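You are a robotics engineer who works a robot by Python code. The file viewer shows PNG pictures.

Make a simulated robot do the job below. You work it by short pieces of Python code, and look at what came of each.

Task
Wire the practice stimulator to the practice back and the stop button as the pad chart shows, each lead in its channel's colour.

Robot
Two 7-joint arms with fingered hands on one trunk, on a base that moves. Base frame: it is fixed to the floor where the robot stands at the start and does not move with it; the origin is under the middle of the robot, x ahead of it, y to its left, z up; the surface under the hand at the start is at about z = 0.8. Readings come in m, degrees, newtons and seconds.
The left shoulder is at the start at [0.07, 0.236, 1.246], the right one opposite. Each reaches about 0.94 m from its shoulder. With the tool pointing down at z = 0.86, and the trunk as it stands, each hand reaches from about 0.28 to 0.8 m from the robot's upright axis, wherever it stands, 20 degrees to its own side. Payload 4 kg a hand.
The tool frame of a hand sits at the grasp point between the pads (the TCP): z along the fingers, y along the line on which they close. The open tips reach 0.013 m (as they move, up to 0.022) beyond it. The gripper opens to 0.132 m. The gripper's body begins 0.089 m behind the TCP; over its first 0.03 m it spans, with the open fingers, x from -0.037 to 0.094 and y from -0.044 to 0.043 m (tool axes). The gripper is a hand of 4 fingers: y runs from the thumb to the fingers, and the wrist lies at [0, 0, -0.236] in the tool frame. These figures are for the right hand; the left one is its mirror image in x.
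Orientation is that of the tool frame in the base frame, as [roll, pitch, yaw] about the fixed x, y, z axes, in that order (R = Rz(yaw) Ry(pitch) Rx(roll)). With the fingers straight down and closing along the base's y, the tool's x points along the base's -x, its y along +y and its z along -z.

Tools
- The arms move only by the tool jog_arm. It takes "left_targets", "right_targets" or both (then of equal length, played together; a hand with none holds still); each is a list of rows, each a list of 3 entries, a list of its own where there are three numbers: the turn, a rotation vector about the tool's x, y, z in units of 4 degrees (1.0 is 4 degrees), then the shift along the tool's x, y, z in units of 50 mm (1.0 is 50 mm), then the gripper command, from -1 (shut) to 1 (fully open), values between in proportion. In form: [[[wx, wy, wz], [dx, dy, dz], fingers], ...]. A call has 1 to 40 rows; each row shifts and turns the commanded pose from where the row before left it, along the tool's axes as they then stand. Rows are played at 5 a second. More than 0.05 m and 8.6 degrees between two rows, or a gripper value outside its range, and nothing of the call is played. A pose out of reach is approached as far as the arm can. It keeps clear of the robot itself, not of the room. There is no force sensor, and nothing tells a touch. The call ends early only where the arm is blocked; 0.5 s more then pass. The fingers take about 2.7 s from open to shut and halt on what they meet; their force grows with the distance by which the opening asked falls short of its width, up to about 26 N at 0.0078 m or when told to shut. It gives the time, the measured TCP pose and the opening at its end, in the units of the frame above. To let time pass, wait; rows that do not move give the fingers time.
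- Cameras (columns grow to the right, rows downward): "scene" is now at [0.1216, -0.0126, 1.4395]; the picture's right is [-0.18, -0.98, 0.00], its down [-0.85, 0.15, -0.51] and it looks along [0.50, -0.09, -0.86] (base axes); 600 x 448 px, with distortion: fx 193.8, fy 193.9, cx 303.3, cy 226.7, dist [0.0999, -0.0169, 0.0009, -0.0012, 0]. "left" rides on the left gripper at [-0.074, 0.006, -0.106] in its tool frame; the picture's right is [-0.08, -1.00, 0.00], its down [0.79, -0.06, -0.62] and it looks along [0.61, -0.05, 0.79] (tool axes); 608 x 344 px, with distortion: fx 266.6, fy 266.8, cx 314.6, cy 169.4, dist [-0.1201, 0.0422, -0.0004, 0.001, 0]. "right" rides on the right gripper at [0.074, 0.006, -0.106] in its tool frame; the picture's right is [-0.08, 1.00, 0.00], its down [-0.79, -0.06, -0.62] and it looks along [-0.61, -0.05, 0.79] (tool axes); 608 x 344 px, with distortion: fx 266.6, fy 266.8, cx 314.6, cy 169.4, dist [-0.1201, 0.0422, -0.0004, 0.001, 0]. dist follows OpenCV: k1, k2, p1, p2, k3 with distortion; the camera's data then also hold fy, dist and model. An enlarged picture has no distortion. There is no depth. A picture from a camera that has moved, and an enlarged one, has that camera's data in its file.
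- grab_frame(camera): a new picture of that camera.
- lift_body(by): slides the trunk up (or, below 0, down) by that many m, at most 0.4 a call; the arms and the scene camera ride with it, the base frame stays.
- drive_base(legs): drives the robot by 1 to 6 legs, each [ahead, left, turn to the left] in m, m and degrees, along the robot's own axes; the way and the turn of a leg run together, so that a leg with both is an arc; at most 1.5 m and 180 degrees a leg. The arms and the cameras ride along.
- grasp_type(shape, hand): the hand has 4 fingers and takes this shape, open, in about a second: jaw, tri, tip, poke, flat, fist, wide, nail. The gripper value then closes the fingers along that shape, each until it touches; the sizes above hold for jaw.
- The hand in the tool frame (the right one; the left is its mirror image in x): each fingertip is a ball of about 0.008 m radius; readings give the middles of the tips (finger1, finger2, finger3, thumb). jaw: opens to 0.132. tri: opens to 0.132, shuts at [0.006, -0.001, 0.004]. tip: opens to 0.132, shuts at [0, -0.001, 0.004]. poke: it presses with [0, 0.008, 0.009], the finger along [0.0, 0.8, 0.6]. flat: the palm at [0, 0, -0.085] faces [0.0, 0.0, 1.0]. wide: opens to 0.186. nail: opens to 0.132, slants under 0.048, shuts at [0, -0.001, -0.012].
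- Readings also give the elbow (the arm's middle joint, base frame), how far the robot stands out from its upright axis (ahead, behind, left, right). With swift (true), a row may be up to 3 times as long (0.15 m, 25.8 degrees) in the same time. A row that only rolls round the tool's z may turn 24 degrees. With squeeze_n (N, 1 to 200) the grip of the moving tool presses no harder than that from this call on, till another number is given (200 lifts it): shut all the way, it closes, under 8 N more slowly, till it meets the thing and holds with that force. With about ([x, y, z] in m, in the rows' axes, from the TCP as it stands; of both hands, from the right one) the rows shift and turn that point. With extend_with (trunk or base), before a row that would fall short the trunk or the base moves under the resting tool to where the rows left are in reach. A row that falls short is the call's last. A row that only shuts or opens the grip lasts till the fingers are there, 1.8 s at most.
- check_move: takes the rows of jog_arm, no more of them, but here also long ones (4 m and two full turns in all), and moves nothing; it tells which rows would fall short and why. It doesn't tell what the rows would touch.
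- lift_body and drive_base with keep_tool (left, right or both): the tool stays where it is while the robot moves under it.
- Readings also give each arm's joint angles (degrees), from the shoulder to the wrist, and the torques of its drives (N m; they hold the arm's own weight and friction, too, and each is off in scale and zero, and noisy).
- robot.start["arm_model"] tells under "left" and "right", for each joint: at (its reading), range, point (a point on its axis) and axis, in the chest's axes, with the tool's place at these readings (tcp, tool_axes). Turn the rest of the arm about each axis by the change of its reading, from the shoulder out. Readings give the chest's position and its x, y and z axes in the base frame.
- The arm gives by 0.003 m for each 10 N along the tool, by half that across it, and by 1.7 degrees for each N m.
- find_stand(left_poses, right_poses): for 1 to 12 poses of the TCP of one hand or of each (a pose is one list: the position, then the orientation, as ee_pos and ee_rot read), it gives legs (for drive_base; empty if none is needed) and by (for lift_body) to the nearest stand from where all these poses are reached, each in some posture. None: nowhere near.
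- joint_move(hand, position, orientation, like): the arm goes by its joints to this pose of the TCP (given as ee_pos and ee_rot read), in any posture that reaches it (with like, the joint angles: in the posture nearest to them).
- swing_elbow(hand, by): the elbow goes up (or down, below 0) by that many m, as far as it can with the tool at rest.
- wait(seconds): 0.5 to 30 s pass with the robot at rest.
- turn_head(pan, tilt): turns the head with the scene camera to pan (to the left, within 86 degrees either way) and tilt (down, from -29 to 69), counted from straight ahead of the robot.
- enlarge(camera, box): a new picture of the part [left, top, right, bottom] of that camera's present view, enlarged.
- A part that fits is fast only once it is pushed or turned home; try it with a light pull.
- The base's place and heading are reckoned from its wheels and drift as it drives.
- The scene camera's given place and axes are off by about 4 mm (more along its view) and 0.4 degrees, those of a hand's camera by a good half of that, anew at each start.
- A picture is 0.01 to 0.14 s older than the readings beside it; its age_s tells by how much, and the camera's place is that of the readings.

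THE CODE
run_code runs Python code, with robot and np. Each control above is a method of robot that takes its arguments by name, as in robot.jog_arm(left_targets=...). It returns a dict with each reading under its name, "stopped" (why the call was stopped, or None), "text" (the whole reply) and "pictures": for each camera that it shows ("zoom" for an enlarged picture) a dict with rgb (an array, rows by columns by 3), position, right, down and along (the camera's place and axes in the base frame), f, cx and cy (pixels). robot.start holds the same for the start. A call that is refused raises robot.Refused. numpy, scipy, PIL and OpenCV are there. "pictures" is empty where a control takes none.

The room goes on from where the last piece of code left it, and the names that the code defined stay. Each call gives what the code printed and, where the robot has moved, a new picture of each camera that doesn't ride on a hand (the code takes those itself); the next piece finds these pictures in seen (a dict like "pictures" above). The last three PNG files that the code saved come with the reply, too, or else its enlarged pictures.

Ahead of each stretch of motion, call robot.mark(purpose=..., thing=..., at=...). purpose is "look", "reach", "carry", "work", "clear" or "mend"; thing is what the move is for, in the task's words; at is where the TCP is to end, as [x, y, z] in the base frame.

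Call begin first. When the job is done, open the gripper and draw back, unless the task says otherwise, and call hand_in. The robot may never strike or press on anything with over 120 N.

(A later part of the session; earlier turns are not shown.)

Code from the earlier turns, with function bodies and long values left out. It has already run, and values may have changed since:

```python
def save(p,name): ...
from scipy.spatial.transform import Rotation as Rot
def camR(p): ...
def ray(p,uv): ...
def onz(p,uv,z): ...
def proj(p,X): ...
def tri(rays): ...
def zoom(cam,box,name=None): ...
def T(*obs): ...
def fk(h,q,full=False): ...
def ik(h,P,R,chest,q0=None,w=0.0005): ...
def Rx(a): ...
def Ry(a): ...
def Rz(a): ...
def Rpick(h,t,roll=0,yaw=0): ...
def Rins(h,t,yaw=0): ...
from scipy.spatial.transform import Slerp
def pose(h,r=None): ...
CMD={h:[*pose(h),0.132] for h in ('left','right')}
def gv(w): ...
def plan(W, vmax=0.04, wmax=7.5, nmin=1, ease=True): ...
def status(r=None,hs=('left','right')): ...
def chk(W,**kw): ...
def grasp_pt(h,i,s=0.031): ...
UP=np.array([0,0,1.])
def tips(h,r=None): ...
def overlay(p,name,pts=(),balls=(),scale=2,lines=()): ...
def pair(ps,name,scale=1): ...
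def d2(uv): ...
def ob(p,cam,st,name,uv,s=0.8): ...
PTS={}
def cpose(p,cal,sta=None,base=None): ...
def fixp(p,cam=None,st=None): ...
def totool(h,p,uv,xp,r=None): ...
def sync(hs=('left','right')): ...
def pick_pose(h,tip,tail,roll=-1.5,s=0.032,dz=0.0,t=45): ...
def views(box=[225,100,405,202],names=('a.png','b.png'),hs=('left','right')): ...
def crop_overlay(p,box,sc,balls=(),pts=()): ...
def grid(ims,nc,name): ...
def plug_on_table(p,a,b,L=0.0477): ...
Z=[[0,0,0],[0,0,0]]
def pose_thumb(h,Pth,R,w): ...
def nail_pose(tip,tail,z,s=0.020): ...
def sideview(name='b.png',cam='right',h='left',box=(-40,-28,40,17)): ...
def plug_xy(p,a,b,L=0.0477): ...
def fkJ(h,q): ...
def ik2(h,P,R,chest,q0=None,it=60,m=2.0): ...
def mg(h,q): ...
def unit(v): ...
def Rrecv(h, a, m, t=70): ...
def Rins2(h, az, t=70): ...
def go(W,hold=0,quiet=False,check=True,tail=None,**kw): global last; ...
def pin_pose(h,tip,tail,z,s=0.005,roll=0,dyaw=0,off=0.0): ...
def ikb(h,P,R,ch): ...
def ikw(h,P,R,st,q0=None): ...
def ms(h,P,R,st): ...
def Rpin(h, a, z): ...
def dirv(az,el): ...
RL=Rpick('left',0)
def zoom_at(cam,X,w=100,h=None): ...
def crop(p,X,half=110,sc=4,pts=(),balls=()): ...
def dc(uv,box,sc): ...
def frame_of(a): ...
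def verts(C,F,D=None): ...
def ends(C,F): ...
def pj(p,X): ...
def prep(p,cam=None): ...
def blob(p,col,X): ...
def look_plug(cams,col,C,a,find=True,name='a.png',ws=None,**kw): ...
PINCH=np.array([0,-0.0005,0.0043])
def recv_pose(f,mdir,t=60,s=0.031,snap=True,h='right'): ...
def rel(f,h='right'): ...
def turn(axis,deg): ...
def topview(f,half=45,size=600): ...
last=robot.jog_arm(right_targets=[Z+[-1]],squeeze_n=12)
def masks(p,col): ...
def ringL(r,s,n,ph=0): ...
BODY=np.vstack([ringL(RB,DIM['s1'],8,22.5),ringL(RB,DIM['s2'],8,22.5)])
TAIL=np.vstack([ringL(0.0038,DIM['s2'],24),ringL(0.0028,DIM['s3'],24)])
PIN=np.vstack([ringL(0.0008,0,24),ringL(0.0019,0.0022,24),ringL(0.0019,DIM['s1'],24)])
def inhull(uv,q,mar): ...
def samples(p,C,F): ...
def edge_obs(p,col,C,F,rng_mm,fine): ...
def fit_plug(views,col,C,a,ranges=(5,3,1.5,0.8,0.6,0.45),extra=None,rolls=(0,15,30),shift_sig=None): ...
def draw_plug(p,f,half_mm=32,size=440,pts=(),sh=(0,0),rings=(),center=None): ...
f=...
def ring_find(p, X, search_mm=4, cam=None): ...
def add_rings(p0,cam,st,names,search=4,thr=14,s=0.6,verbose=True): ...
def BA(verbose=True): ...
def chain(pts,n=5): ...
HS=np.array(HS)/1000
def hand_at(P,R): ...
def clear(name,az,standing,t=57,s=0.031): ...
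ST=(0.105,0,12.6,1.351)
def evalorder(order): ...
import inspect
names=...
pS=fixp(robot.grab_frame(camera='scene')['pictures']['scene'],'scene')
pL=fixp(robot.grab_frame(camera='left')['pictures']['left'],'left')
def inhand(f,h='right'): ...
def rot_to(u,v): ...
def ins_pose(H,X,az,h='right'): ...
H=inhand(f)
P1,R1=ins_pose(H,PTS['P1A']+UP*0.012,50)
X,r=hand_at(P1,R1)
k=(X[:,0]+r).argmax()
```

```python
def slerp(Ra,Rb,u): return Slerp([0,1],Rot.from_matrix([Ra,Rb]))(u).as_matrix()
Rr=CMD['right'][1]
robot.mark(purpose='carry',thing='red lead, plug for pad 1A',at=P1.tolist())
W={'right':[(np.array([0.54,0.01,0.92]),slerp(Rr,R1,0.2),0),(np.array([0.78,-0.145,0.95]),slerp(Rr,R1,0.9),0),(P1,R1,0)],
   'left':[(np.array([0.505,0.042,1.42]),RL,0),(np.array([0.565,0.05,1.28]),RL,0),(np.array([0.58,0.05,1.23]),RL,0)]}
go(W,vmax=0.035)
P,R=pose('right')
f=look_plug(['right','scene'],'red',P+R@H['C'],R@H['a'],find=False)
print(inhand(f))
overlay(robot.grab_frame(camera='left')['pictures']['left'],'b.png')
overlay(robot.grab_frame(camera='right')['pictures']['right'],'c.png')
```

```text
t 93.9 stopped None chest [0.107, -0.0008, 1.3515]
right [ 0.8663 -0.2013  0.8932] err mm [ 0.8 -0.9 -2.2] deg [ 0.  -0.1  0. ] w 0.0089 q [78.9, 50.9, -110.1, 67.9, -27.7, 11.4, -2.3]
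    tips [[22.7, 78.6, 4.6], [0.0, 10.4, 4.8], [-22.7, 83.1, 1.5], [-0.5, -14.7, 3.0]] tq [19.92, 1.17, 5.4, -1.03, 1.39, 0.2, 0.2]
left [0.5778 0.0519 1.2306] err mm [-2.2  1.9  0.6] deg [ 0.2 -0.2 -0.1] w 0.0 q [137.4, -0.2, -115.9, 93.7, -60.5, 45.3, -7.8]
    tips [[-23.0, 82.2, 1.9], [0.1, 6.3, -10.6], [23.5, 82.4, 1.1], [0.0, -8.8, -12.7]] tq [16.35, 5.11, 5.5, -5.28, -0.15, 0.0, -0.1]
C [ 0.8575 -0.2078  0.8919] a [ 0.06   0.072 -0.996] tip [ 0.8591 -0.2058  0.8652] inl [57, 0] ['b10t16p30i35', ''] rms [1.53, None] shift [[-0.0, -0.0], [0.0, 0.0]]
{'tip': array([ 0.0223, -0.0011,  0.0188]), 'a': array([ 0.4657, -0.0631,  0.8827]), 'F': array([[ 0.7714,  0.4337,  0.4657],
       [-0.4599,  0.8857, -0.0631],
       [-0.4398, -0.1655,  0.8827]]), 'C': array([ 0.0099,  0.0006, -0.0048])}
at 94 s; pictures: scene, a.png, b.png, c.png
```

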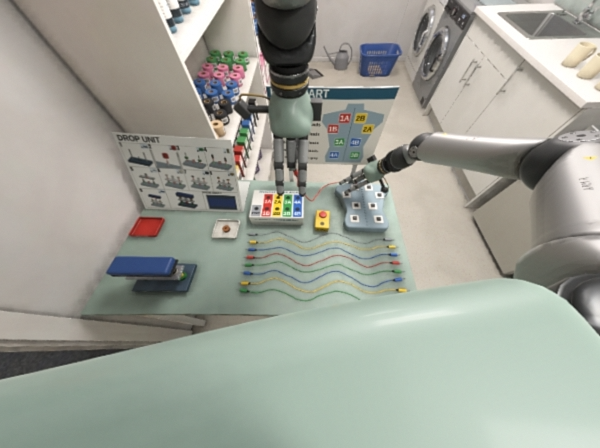

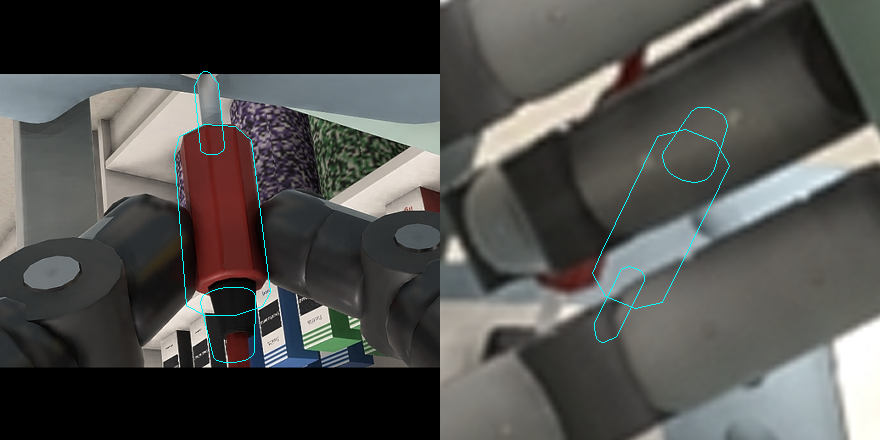

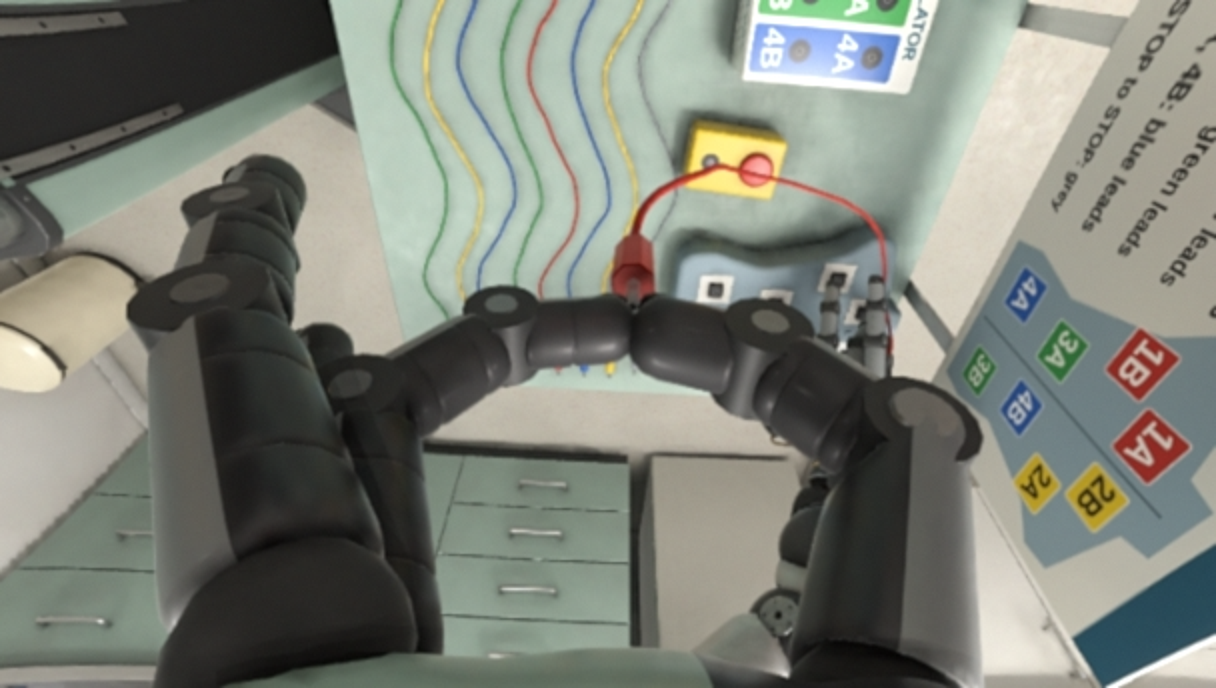

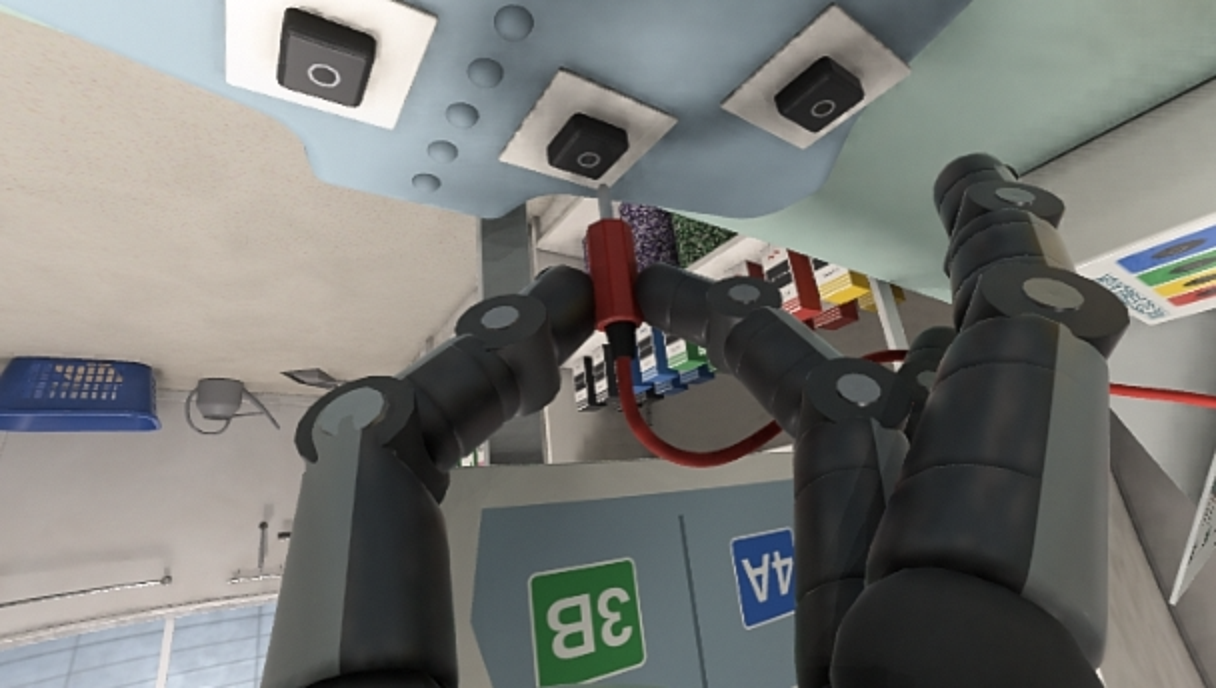

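```python
def fnow(H,h='right'):
    P,R=pose(h); F=R@H['F']; C=P+R@H['C']; tip,tail=ends(C,F); return dict(C=C,F=F,a=F[:,2],tip=tip,tail=tail)
f=fnow(H)
X=PTS['P1A']
pr=prep(zoom_at('right',(X+f['C'])/2,130)); uv,sc=ring_find(pr,X,5); Xr=onz(pr,uv,X[2]); print('ring',Xr,sc,'prior',X,'tip',f['tip'])
ps=prep(zoom_at('scene',X+UP*0.01,100))
pl=prep(zoom_at('left',X+UP*0.01,100))
grid([draw_plug(pr,f,half_mm=25,size=600,rings=[Xr],center=(X+f['tip'])/2),draw_plug(ps,f,half_mm=25,size=600,rings=[Xr],center=(X+f['tip'])/2)],2,'a.png')
save(pr,'b.png'); save(pl,'c.png')
print(pr['rgb'].shape,pr['f'],ps['f'],ps['position'])
```

```text
ring [ 0.8686 -0.202   0.8491] 89.51777648925781 prior [ 0.869  -0.2018  0.8491] tip [ 0.8699 -0.2027  0.8589]
(346, 608, 3) 1216.7 1172.1 [0.2244 0.0156 1.5432]
at 94 s; pictures: a.png, b.png, c.png
```

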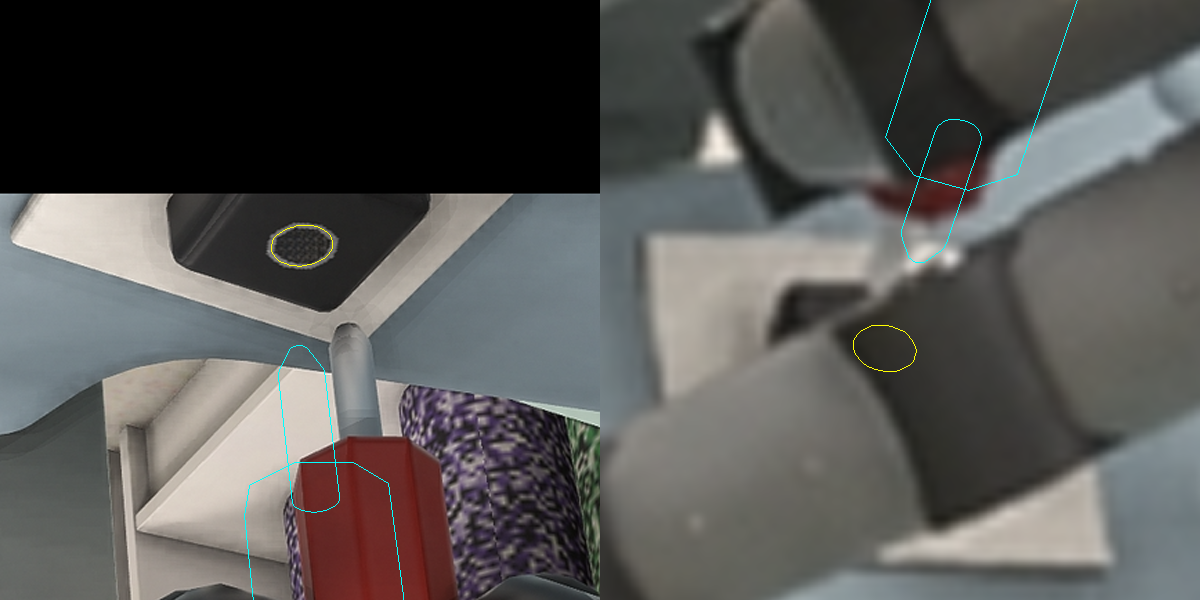

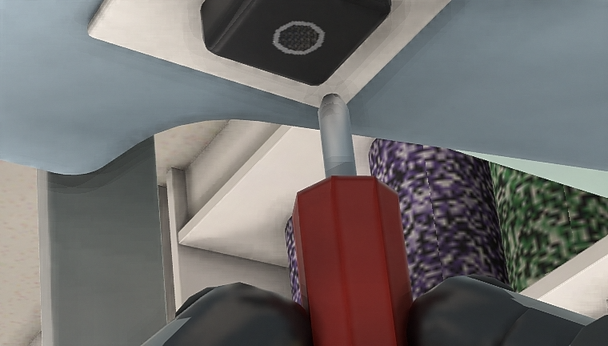

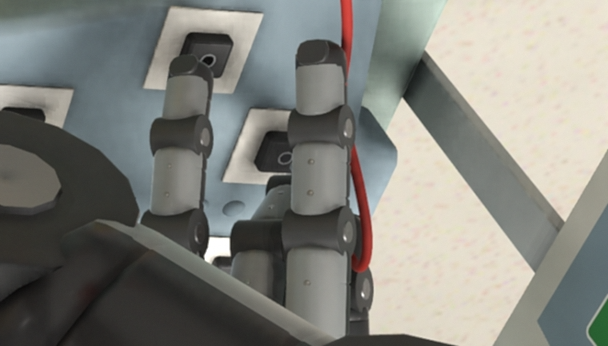

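```python
print(BODY.round(4)[:3],BODY.round(4)[-3:],PIN.round(4)[[0,-1]],TAIL.round(4)[[0,-1]])
P,R=pose('right')
pr=prep(zoom_at('right',f['C']+f['a']*0.006,140))
best=None
for dy in (0.002,0.004):
  for ds in (0,0.003):
    g=fit_plug([pr],'red',f['C']+R[:,1]*dy+f['a']*ds,f['a'],ranges=(2,1.2,0.8,0.6,0.45))
    print(round(g['score'],1),g['n'],g['rms'],(R.T@(g['C']-P)*1000).round(1),(R.T@g['a']).round(3))
    if best is None or g['score']>best['score']: best=g
f=best; rel(f)
draw_plug(pr,f,half_mm=26,size=800).save('a.png')
```

```text
[[ 0.0055  0.0023  0.0127]
 [ 0.0023  0.0055  0.0127]
 [-0.0023  0.0055  0.0127]] [[-0.0023 -0.0055 -0.0128]
 [ 0.0023 -0.0055 -0.0128]
 [ 0.0055 -0.0023 -0.0128]] [[ 0.0008  0.      0.0268]
 [ 0.0018 -0.0005  0.0127]] [[ 0.0038  0.     -0.0128]
 [ 0.0027 -0.0007 -0.0211]]
34.9 ['b31t11p44i0'] [1.32] [4.9 0.2 6.3] [ 0.523 -0.076  0.849]
53.2 ['b37t11p47i29'] [1.19] [4.1 0.1 7.4] [ 0.537 -0.077  0.84 ]
59.9 ['b37t11p45i29'] [1.14] [4.  0.  7.5] [ 0.536 -0.078  0.84 ]
59.6 ['b37t11p47i31'] [1.23] [4.  0.1 7.5] [ 0.538 -0.077  0.839]
{'s': 31.6, 'dm': 1.7, 'dv': -0.9, 't': 57.2, 'yaw': -4.4}
at 94 s; pictures: a.png
```

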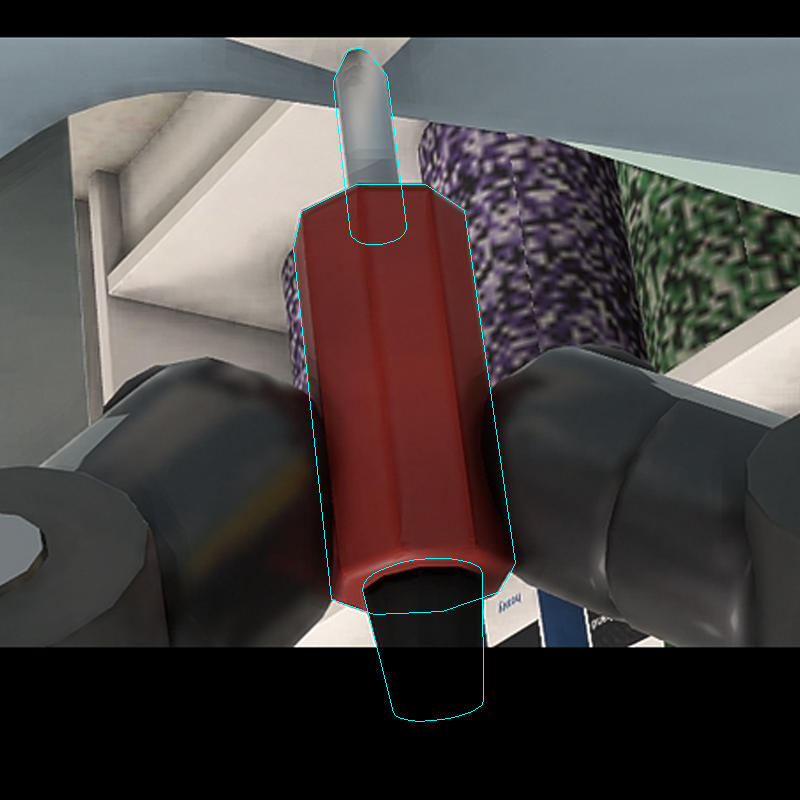

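```python
H=inhand(f)
print('cam in tool',(R.T@(pr['position']-P)*1000).round(1))
def meas(name,H,h='right',show='a.png',search=4):
    f=fnow(H,h); X=PTS[name]
    pr=prep(zoom_at(h,(X+f['tip'])/2+UP*0.006,102)); uv,sc=ring_find(pr,X,search); Xr=onz(pr,uv,X[2])
    d=Xr-f['tip']; print('ring',Xr,'score',round(sc),'vs prior',((Xr-X)*1000).round(1),'tip->ring mm',(d*1000).round(1),'tilt',np.degrees(np.arccos(-f['a'][2])).round(1))
    if show: draw_plug(pr,f,half_mm=17,size=700,rings=[Xr],pts=[np.r_[f['tip'][:2],X[2]]],center=(X+f['tip'])/2+UP*0.003).save(show)
    return Xr,d,pr
Xr,d,pr=meas('P1A',H,show=None)
Pc,Rc,_=CMD['right']
tgt=Pc+d+UP*0.003
robot.mark(purpose='carry',thing='red lead, plug for pad 1A',at=tgt.tolist())
go({'right':[(tgt,Rc,0)]},nmin=2)
Xr,d,pr=meas('P1A',H)
ps=prep(zoom_at('scene',Xr+UP*0.01,100)); pl=prep(zoom_at('left',Xr+UP*0.01,100))
grid([draw_plug(q,fnow(H),half_mm=25,size=500,rings=[Xr],center=Xr+UP*0.005) for q in (ps,pl)],2,'b.png')
```

```text
cam in tool [  71.4    9.  -103.4]
ring [ 0.8687 -0.2021  0.8491] score 90 vs prior [-0.4 -0.3  0. ] tip->ring mm [ 2.1 -2.1 -8.8] tilt 0.6
t 94.9 stopped None chest [0.1069, -0.001, 1.3515]
right [ 0.8672 -0.2023  0.887 ] err mm [-0.4  0.2 -2.6] deg [-0.  -0.1 -0.1] w 0.0089 q [78.2, 50.5, -110.1, 66.8, -27.1, 11.8, -2.6]
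    tips [[22.7, 78.6, 4.6], [0.0, 10.4, 4.8], [-22.7, 83.1, 1.5], [-0.5, -14.7, 3.0]] tq [19.91, 0.71, 5.24, -1.55, 1.28, 0.37, 0.11]
ring [ 0.8685 -0.2013  0.8491] score 80 vs prior [-0.5  0.6  0. ] tip->ring mm [ 1.1 -0.2 -2.6] tilt 0.6
at 95 s; pictures: scene, a.png, b.png
```

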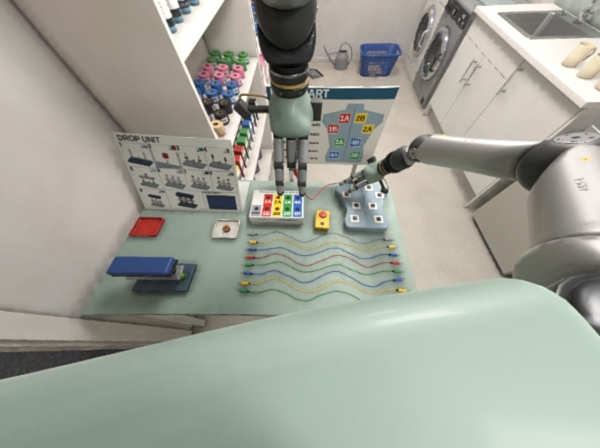

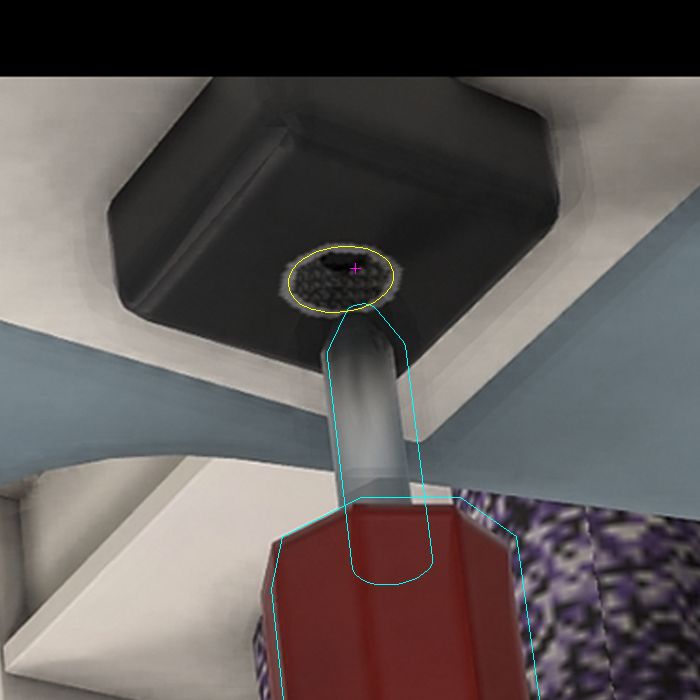

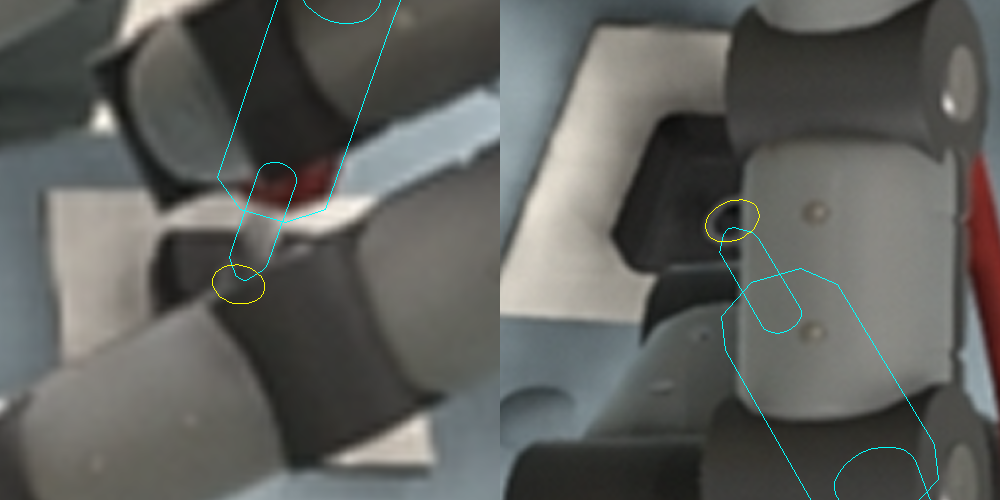

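```python
def incam(f,p): return dict(C=p['_R'].T@(f['C']-p['position']),F=p['_R'].T@f['F'])
def fromcam(K,p):
    C=p['position']+p['_R']@K['C']; F=p['_R']@K['F']; tip,tail=ends(C,F); return dict(C=C,F=F,a=F[:,2],tip=tip,tail=tail)
def fit_from(p,col,f0,ranges=(1.2,0.8,0.6,0.45),extra=None):
    # refit that keeps the roll of the guess
    a=f0['a']; F0=frame_of(a); r0=np.degrees(np.arctan2(f0['F'][:,0]@F0[:,1],f0['F'][:,0]@F0[:,0]))
    return fit_plug([p],col,f0['C'],a,ranges=ranges,rolls=(r0,),extra=extra)
def meas(name,col,H,h='right',show='a.png',search=4,refit=True):
    f=fnow(H,h); X=PTS[name]
    pr=prep(zoom_at(h,(X+f['tail'])/2,190))
    g=fit_from(pr,col,f) if refit else f
    uv,sc=ring_find(pr,X,search); Xr=onz(pr,uv,X[2])
    P,R=pose(h)
    d=Xr-g['tip']; print('ring',Xr,'score',round(sc),'vs prior',((Xr-X)*1000).round(1),'tip->ring mm',(d*1000).round(1),'tilt',np.degrees(np.arccos(-g['a'][2])).round(1),'| fit',g.get('n'),g.get('rms'),'tip moved (tool)',(R.T@(g['tip']-f['tip'])*1000).round(1))
    if show: draw_plug(pr,g,half_mm=27,size=800,rings=[Xr],pts=[np.r_[g['tip'][:2],X[2]]],center=(X+g['tail'])/2).save(show)
    return Xr,d,g,pr
Xr,d,g,pr=meas('P1A','red',H)
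Xr,d,g,pr=meas('P1A','red',H)
```

```text
ring [ 0.8685 -0.2014  0.8491] score 81 vs prior [-0.5  0.5  0. ] tip->ring mm [ 0.8  0.1 -3. ] tilt 0.9 | fit ['b31t19p48i35'] [0.94] tip moved (tool) [-0.2 -0.4 -0.4]
ring [ 0.8686 -0.2013  0.8491] score 79 vs prior [-0.5  0.5  0. ] tip->ring mm [ 0.8  0.2 -3.3] tilt 2.1 | fit ['b31t19p44i36'] [1.09] tip moved (tool) [-0.3 -0.5 -0.6]
at 95 s; pictures: a.png
```

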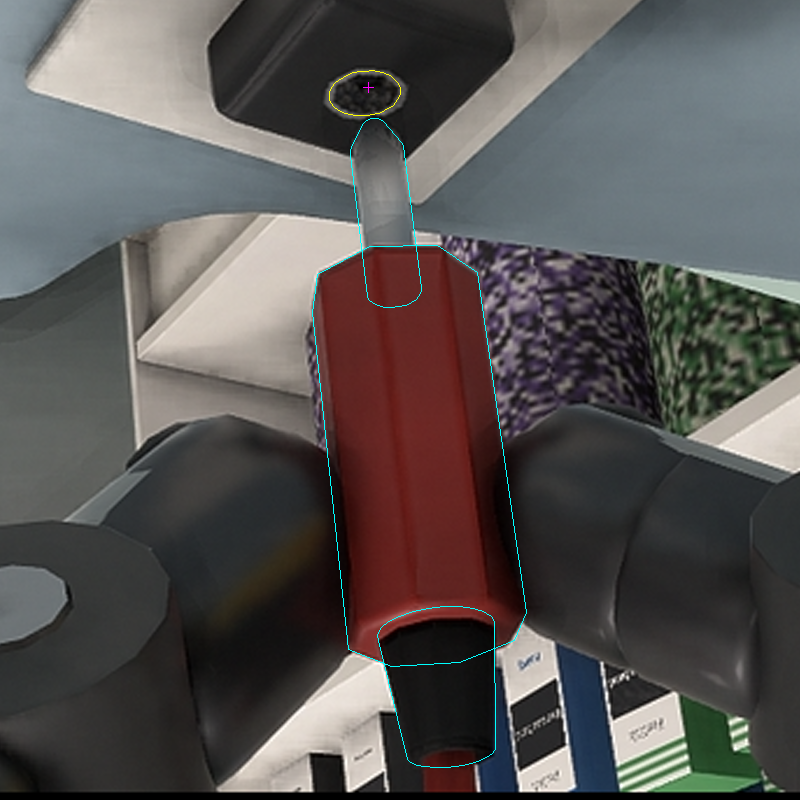

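```python
H=inhand(g)
Pc,Rc,_=CMD['right']
w1=Pc+np.array([0.0008,0.0001,-0.0015]); w2=Pc+np.array([0.0008,0.0001,-0.010])
robot.mark(purpose='work',thing='red plug into pad 1A',at=(w2-UP*0.008).tolist())
go({'right':[(w1,Rc,0),(w2,Rc,0)]},vmax=0.004,ease=False)
f=fnow(H); pr=prep(zoom_at('right',f['C']+f['a']*0.008,170))
draw_plug(pr,f,half_mm=27,size=800,rings=[Xr],center=f['C']+f['a']*0.008).save('a.png')
print(f['tip']-Xr)
```

```text
t 96.0 stopped None chest [0.1056, -0.0015, 1.3517]
right [ 0.8674 -0.202   0.8799] err mm [-1.   0.4  0.3] deg [ 0.1 -0.3 -0. ] w 0.0092 q [77.0, 49.6, -110.0, 65.3, -26.1, 12.0, -2.8]
    tips [[22.7, 78.6, 4.6], [0.0, 10.4, 4.8], [-22.7, 83.1, 1.5], [-0.5, -14.7, 3.0]] tq [18.17, 0.61, 4.71, -1.03, 0.9, 0.35, 0.2]
[-0.0005  0.0002 -0.0038]
at 96 s; pictures: scene, a.png
```

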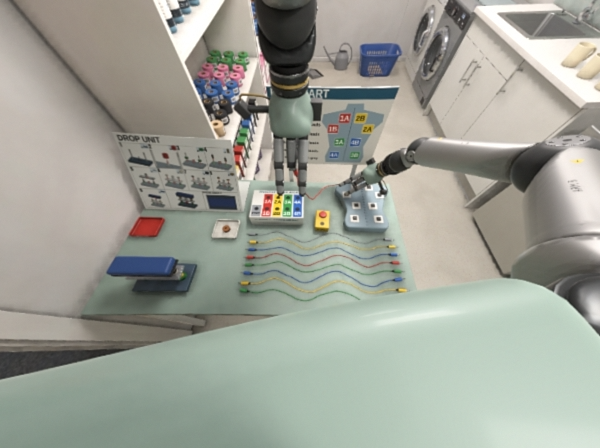

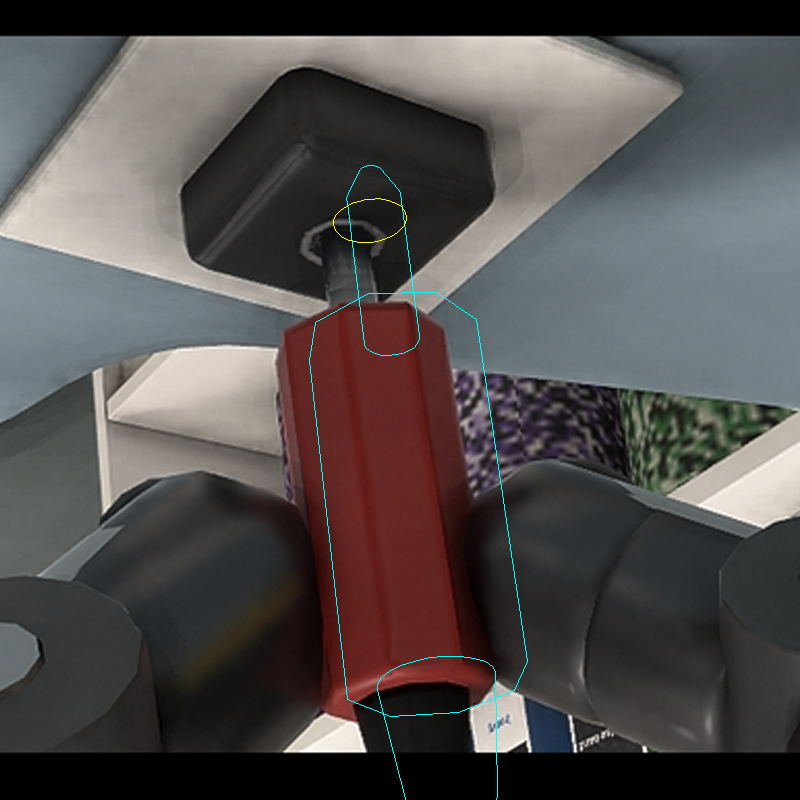

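```python
P,R=pose('right')
for i in range(2):
    q=prep(robot.enlarge(camera='right',box=[210,50,400,158])['pictures']['zoom'],'right')
    print((R.T@(q['position']-P)*1000).round(1),np.degrees(Rot.from_matrix(R.T@q['_R']).as_rotvec()).round(2))
print('before',(np.array(Rc).T@(pr['position']-P)*1000).round(1))
print(g['C'],g['a'])
r=robot.grab_frame(camera='right'); print(r['text']); overlay(r['pictures']['right'],'a.png')
print(last['text'])
```

```text
[  70.1    6.6 -102.9] [-28.9  -31.31  90.74]
[  70.1    6.6 -102.9] [-28.9  -31.31  90.74]
before [  70.6    6.8 -102.5]
[ 0.867  -0.2021  0.8792] [ 0.0284  0.0232 -0.9993]
taken
t: 96.0
left_ee_pos: [0.5775, 0.0517, 1.2308]
left_ee_rot: [-179.8, 0.2, -90.1]
left_grip_width: 0.0
left_shape: nail
left_fingertips: [[-0.023, 0.0822, 0.0019], [0.0001, 0.0063, -0.0106], [0.0235, 0.0824, 0.0011], [0.0, -0.0088, -0.0127]]
left_joint angles: [137.3, -0.3, -116.0, 93.6, -60.5, 45.3, -7.8]
left_joint torques: [15.71, 4.78, 5.18, -5.83, -0.15, 0.09, -0.19]
left_elbow: [0.3623, 0.2741, 1.5993]
right_ee_pos: [0.8674, -0.202, 0.8799]
right_ee_rot: [174.6, 33.2, -143.0]
right_grip_width: 0.0092
right_shape: tip
right_fingertips: [[0.0227, 0.0786, 0.0046], [0.0, 0.0104, 0.0048], [-0.0227, 0.0831, 0.0015], [-0.0005, -0.0147, 0.003]]
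right_joint angles: [77.0, 49.6, -110.0, 65.3, -26.1, 12.0, -2.8]
right_joint torques: [18.17, 0.61, 4.71, -1.03, 0.9, 0.35, 0.2]
right_elbow: [0.508, -0.4002, 1.2842]
right joints allow a turn about the tool's z of: [360.0, -190.0]
trunk travel left (down, up): [-0.831, 0.109]
robot x, y, heading: [0.1025, -0.0034, 12.4]
stands out: [0.727, 0.288, 0.301, 0.559]
chest position: [0.1056, -0.0015, 1.3517]
chest axes: [[0.9759, 0.2183, -0.0034], [-0.2183, 0.9759, 0.0017], [0.0037, -0.0009, 1.0]]
head pan, tilt: [-10.2, 59.2]
at 96 s; pictures: a.png
```

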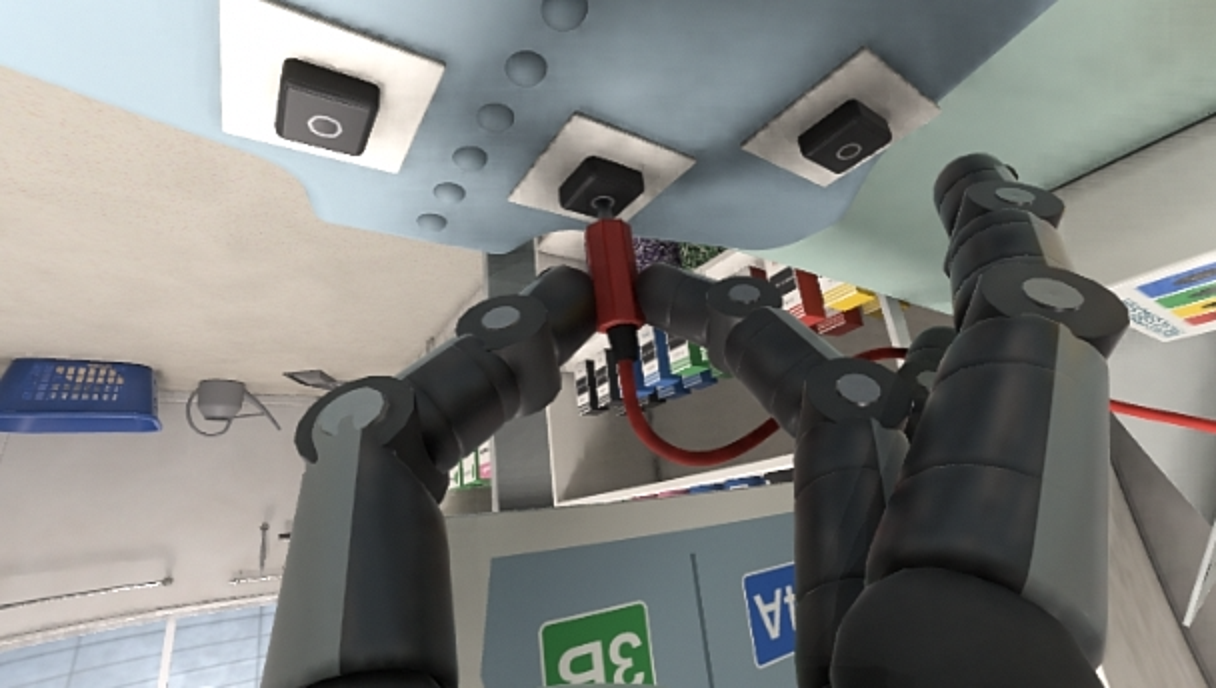

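```python
Pc,Rc,_=CMD['right']
w2=Pc-UP*0.010
robot.mark(purpose='work',thing='press red plug home in pad 1A',at=w2.tolist())
go({'right':[(w2,Rc,0)]},vmax=0.004,ease=False)
def closeup(name='a.png',h='right',box=(250,60,370,190)):
    z=zoom(h,box); overlay(z,name,scale=2); return z
z=closeup()
```

```text
t 97.0 stopped None chest [0.1052, -0.0012, 1.3517]
right [ 0.8705 -0.2019  0.8724] err mm [2.1 0.5 2.8] deg [ 0.4 -0.3  0. ] w 0.0097 q [75.9, 48.8, -109.8, 63.6, -25.3, 12.8, -3.0]
    tips [[22.7, 78.6, 4.6], [0.0, 10.4, 4.8], [-22.7, 83.1, 1.5], [-0.1, -12.8, 1.3]] tq [14.27, 1.15, 2.59, -0.77, -0.25, 0.29, 0.26]
at 97 s; pictures: scene, a.png
```

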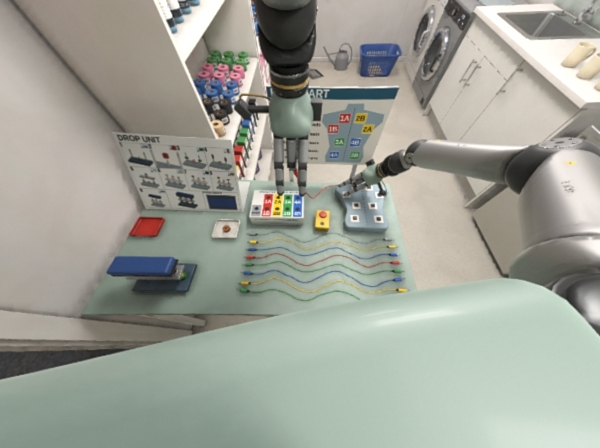

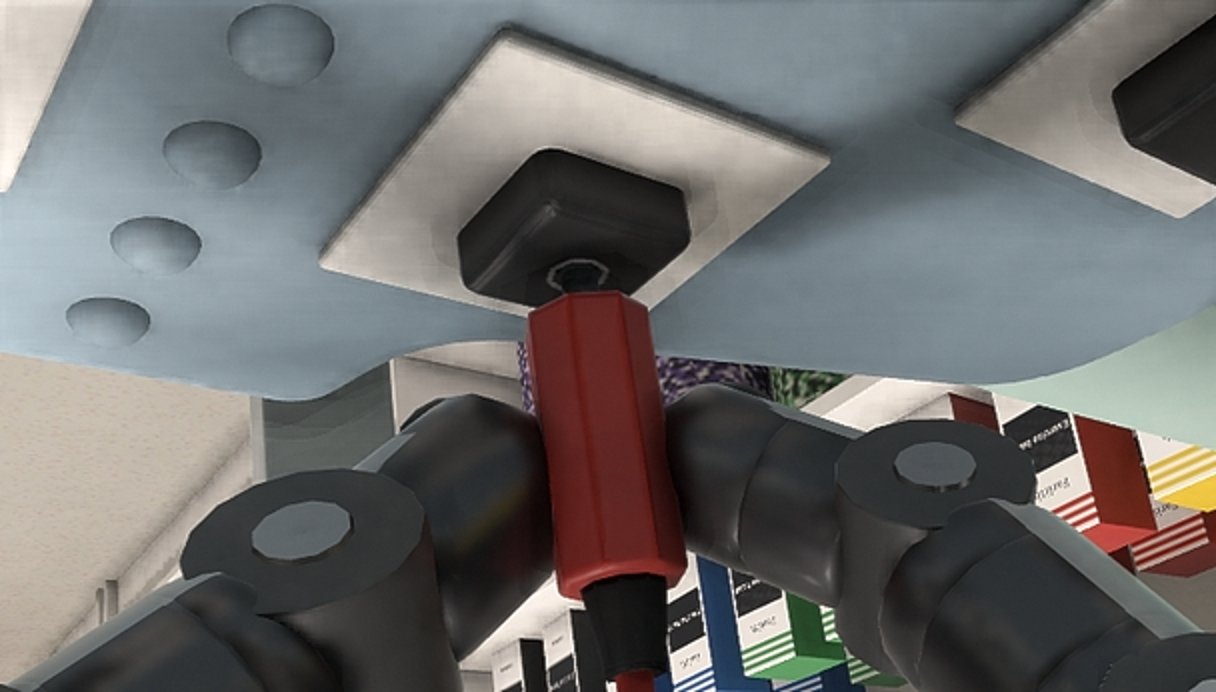

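```python
f=fnow(H); P,R=pose('right')
pr=prep(zoom_at('right',f['C'],190))
best=None
for ds in (0.003,0.005,0.007):
  for dy in (-0.001,0.001):
    f0=dict(f); f0['C']=f['C']-f['a']*ds+R[:,1]*dy
    g=fit_from(pr,'red',f0,ranges=(2,1.2,0.8,0.6,0.45))
    if best is None or g['score']>best['score']: best=g
g=best; print(g['score'],g['n'],g['rms'],g['tip'],g['a']); rel(g)
draw_plug(pr,g,half_mm=27,size=800,rings=[g['tip']-g['a']*0.008]).save('a.png')
```

```text
43.276931524102025 ['b30t8p17i36'] [1.05] [ 0.8683 -0.2029  0.842 ] [-0.0102 -0.0163 -0.9998]
{'s': 26.9, 'dm': 4.2, 'dv': -1.0, 't': 55.1, 'yaw': -5.1}
at 97 s; pictures: a.png
```

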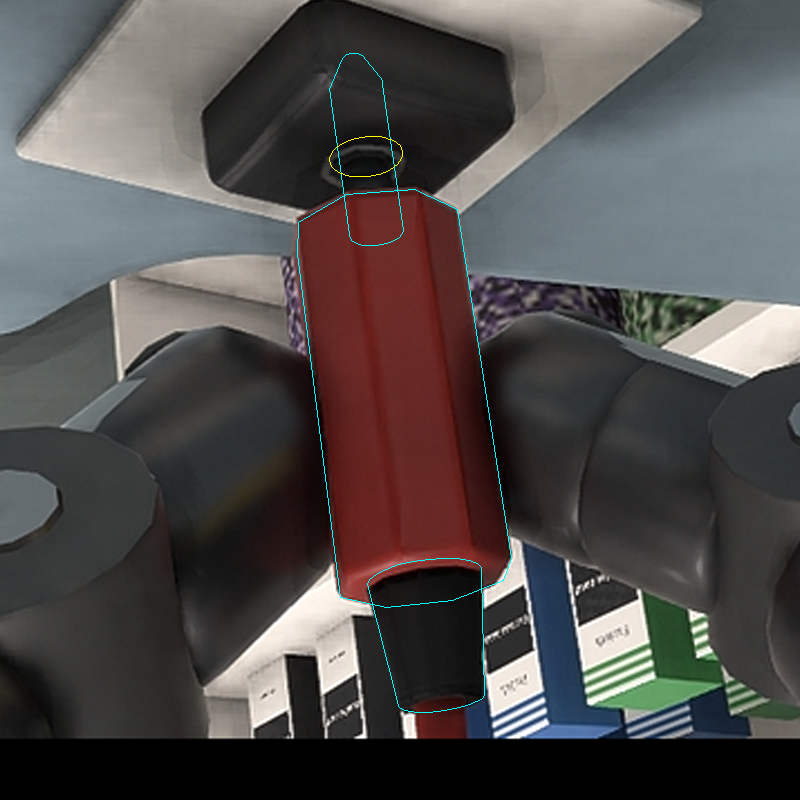

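```python
H=inhand(g)
Pc,Rc,_=CMD['right']
m=-unit(np.r_[Rc[:2,0],0])
w2=Pc-UP*0.007-m*0.001
robot.mark(purpose='work',thing='press red plug home in pad 1A',at=w2.tolist())
last=robot.jog_arm(right_targets=[Z+[-1]],squeeze_n=26); status(hs=['right'])
z=closeup('b.png')
go({'right':[(w2,Rc,0)]},vmax=0.0035,ease=False)
z=closeup()
```

```text
t 97.6 stopped None chest [0.1053, -0.0012, 1.3517]
right [ 0.8708 -0.2015  0.872 ] err mm [2.4 0.9 2.4] deg [ 0.4 -0.3 -0.1] w 0.0092 q [75.9, 48.7, -109.7, 63.6, -25.3, 12.8, -2.9]
    tips [[21.5, 78.8, 3.0], [-0.4, 8.8, 4.0], [-23.0, 85.6, 1.5], [-0.3, -11.9, 2.3]] tq [15.18, 1.62, 2.84, -0.7, -0.13, 0.4, 0.2]
t 98.7 stopped None chest [0.108, 0.0011, 1.3503]
right [ 0.8735 -0.1961  0.8652] err mm [5.9 6.9 2.6] deg [ 0.7 -0.6  0. ] w 0.006 q [74.9, 47.9, -109.6, 62.2, -24.2, 13.2, -3.2]
    tips [[21.5, 78.8, 3.0], [0.1, 1.9, 1.9], [-22.9, 83.8, 2.1], [0.4, -9.0, 0.4]] tq [11.98, 5.02, 0.07, -1.21, -2.67, 0.74, 0.17]
at 99 s; pictures: scene, b.png, a.png
```

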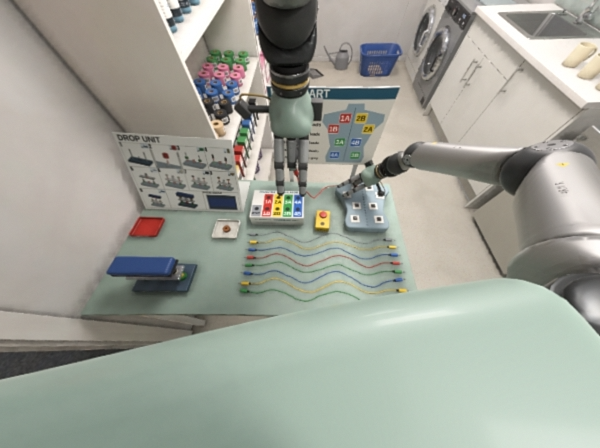

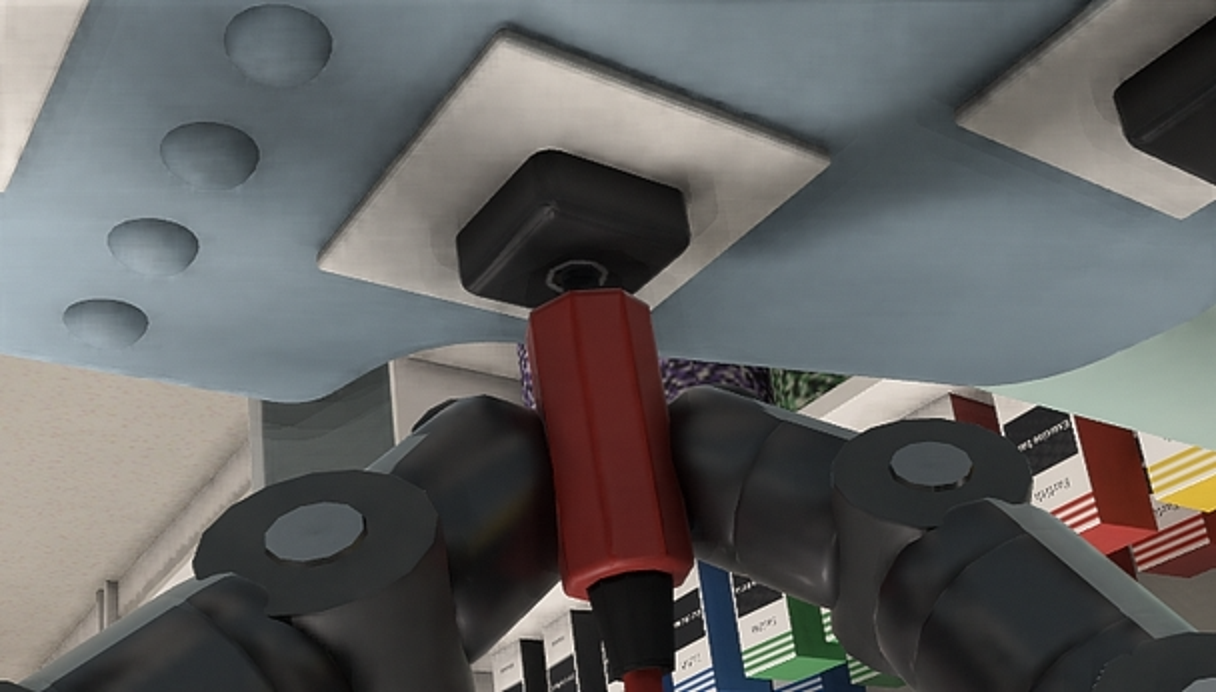

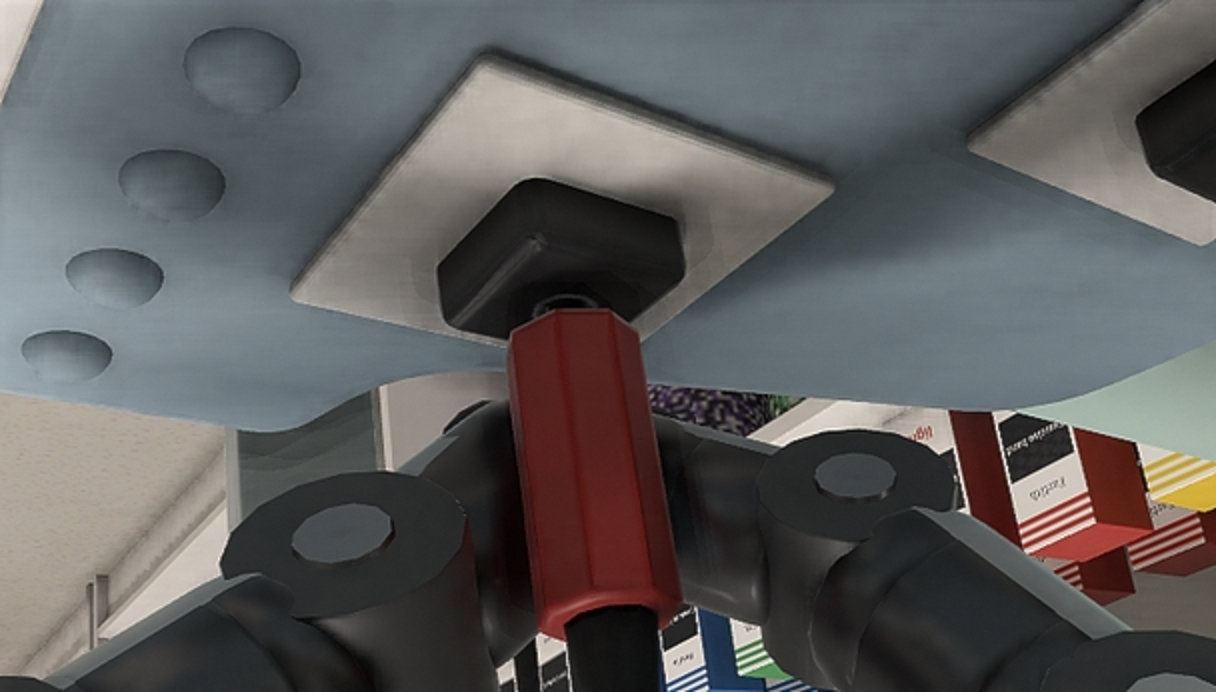

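```python
AM=robot.start['arm_model']
def force(h,q,dtq):
    p,r,Jm,_=fkJ(h,np.array(q,float)); Jv=Jm[:3]
    w=np.array([1,1,1.5,1.5,3,4,4.]); F=np.linalg.lstsq(Jv.T*w[:,None],np.array(dtq)*w,rcond=None)[0]
    return (Rz(ST[2])@F).round(1)   # force of the hand on the thing
t0=np.array([19.91,0.71,5.24,-1.55,1.28,0.37,0.11])
for q,t in (([77.0,49.6,-110.0,65.3,-26.1,12.0,-2.8],[18.17,0.61,4.71,-1.03,0.9,0.35,0.2]),([75.9,48.8,-109.8,63.6,-25.3,12.8,-3.0],[14.27,1.15,2.59,-0.77,-0.25,0.29,0.26]),([75.9,48.7,-109.7,63.6,-25.3,12.8,-2.9],[15.18,1.62,2.84,-0.7,-0.13,0.4,0.2]),([74.9,47.9,-109.6,62.2,-24.2,13.2,-3.2],[11.98,5.02,0.07,-1.21,-2.67,0.74,0.17])):
    p,r,_,_=fkJ('right',np.array(q)); print(force('right',q,np.array(t)-t0), (Rz(12.5)@p+[0.105,0,1.3515]).round(4))
pr=prep(zoom_at('right',f['C'],190)); P,R=pose('right')
best=None
for ds in (0.006,0.009):
  for dm in (0.005,0.008):
    f0=dict(g); f0['C']=np.array([0.8686,-0.2018,0.8492+0.0045+0.01275])+np.array([0,0,ds-0.0075])-m*(dm-0.0065)
    g2=fit_from(pr,'red',f0,ranges=(3,2,1.2,0.8,0.6,0.45))
    if best is None or g2['score']>best['score']: best=g2
g=best; print(g['score'],g['n'],g['rms'],g['tip'],g['a']); rel(g)
draw_plug(pr,g,half_mm=27,size=800,rings=[g['tip']-g['a']*0.0095]).save('a.png')
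```

```text
[-0.2  0.4 -2.2] [ 0.8665 -0.2028  0.8851]
[-1.6 -0.4 -6.7] [ 0.868  -0.203   0.8776]
[-2.6 -0.9 -4.5] [ 0.8684 -0.2012  0.8783]
[-11.8  -6.6  -1.8] [ 0.8706 -0.1998  0.8717]
30.867737971372662 ['b13t20p3i34'] [1.34] [ 0.863  -0.2062  0.8428] [ 0.016   0.0328 -0.9993]
{'s': 18.2, 'dm': 17.5, 'dv': 1.1, 't': 57.8, 'yaw': -3.9}
at 100 s; pictures: a.png
```

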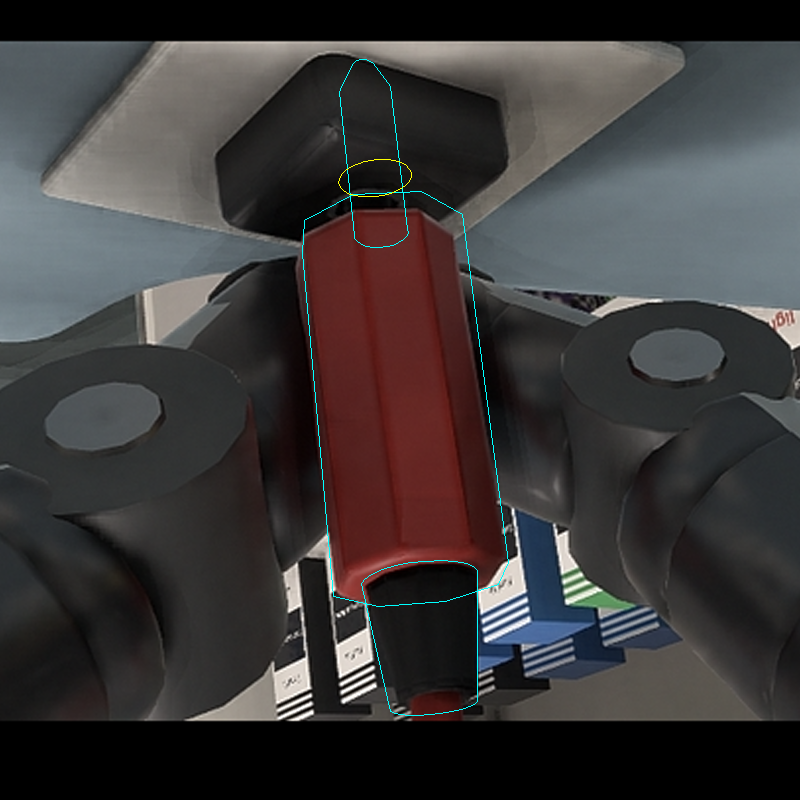

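```python
Pc,Rc,_=CMD['right']
G=np.array([0.8686,-0.2018,0.8492+0.0245]); Pg=G-Rc@PINCH
robot.mark(purpose='mend',thing='grip the red plug in pad 1A anew',at=Pg.tolist())
go({'right':[(Pc+UP*0.002,Rc,0.024),(Pg,Rc,0.024)]},vmax=0.005,ease=False,squeeze_n=26)
P,R=pose('right')
pr=prep(zoom_at('right',G,190))
def multi_fit(pr,col,f0,offs,ranges=(2.5,1.5,1.0,0.7,0.5),rolls=(0,15,30)):
    best=None
    for o in offs:
        g2=fit_plug([pr],col,f0['C']+np.array(o),f0['a'],ranges=ranges,rolls=rolls)
        if best is None or g2['score']>best['score']: best=g2
    return best
f0=dict(C=np.array([0.8686,-0.2018,0.8492+0.0045+0.01275]),a=-UP)
g=multi_fit(pr,'red',f0,[(0,0,0),(0,0,0.002),(0,0,-0.002)]); print(g['score'],g['n'],g['rms'],g['tip'],g['a']); rel(g)
draw_plug(pr,g,half_mm=27,size=800,rings=[g['tip']-g['a']*0.0095]).save('a.png')
overlay(robot.grab_frame(camera='right')['pictures']['right'],'b.png')
```

```text
t 101.1 stopped None chest [0.1072, -0.0012, 1.3514]
right [ 0.8666 -0.2022  0.8755] err mm [-0.1  0.9 -1.8] deg [ 0.3 -0.  -0.1] w 0.0249 q [76.4, 49.7, -109.4, 65.2, -26.2, 12.1, -3.0]
    tips [[22.7, 99.6, -10.5], [0.1, 19.4, 5.7], [-22.2, 98.6, -9.5], [-0.2, -21.8, 3.9]] tq [20.33, 1.82, 5.38, -0.96, 1.2, 0.18, 0.21]
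59.15095005974046 ['b42t29p6i34'] [1.27] [ 0.8687 -0.2019  0.8399] [ 0.0167  0.0317 -0.9994]
{'s': 31.9, 'dm': 1.6, 'dv': 1.4, 't': 58.4, 'yaw': -4.1}
at 102 s; pictures: scene, a.png, b.png
```

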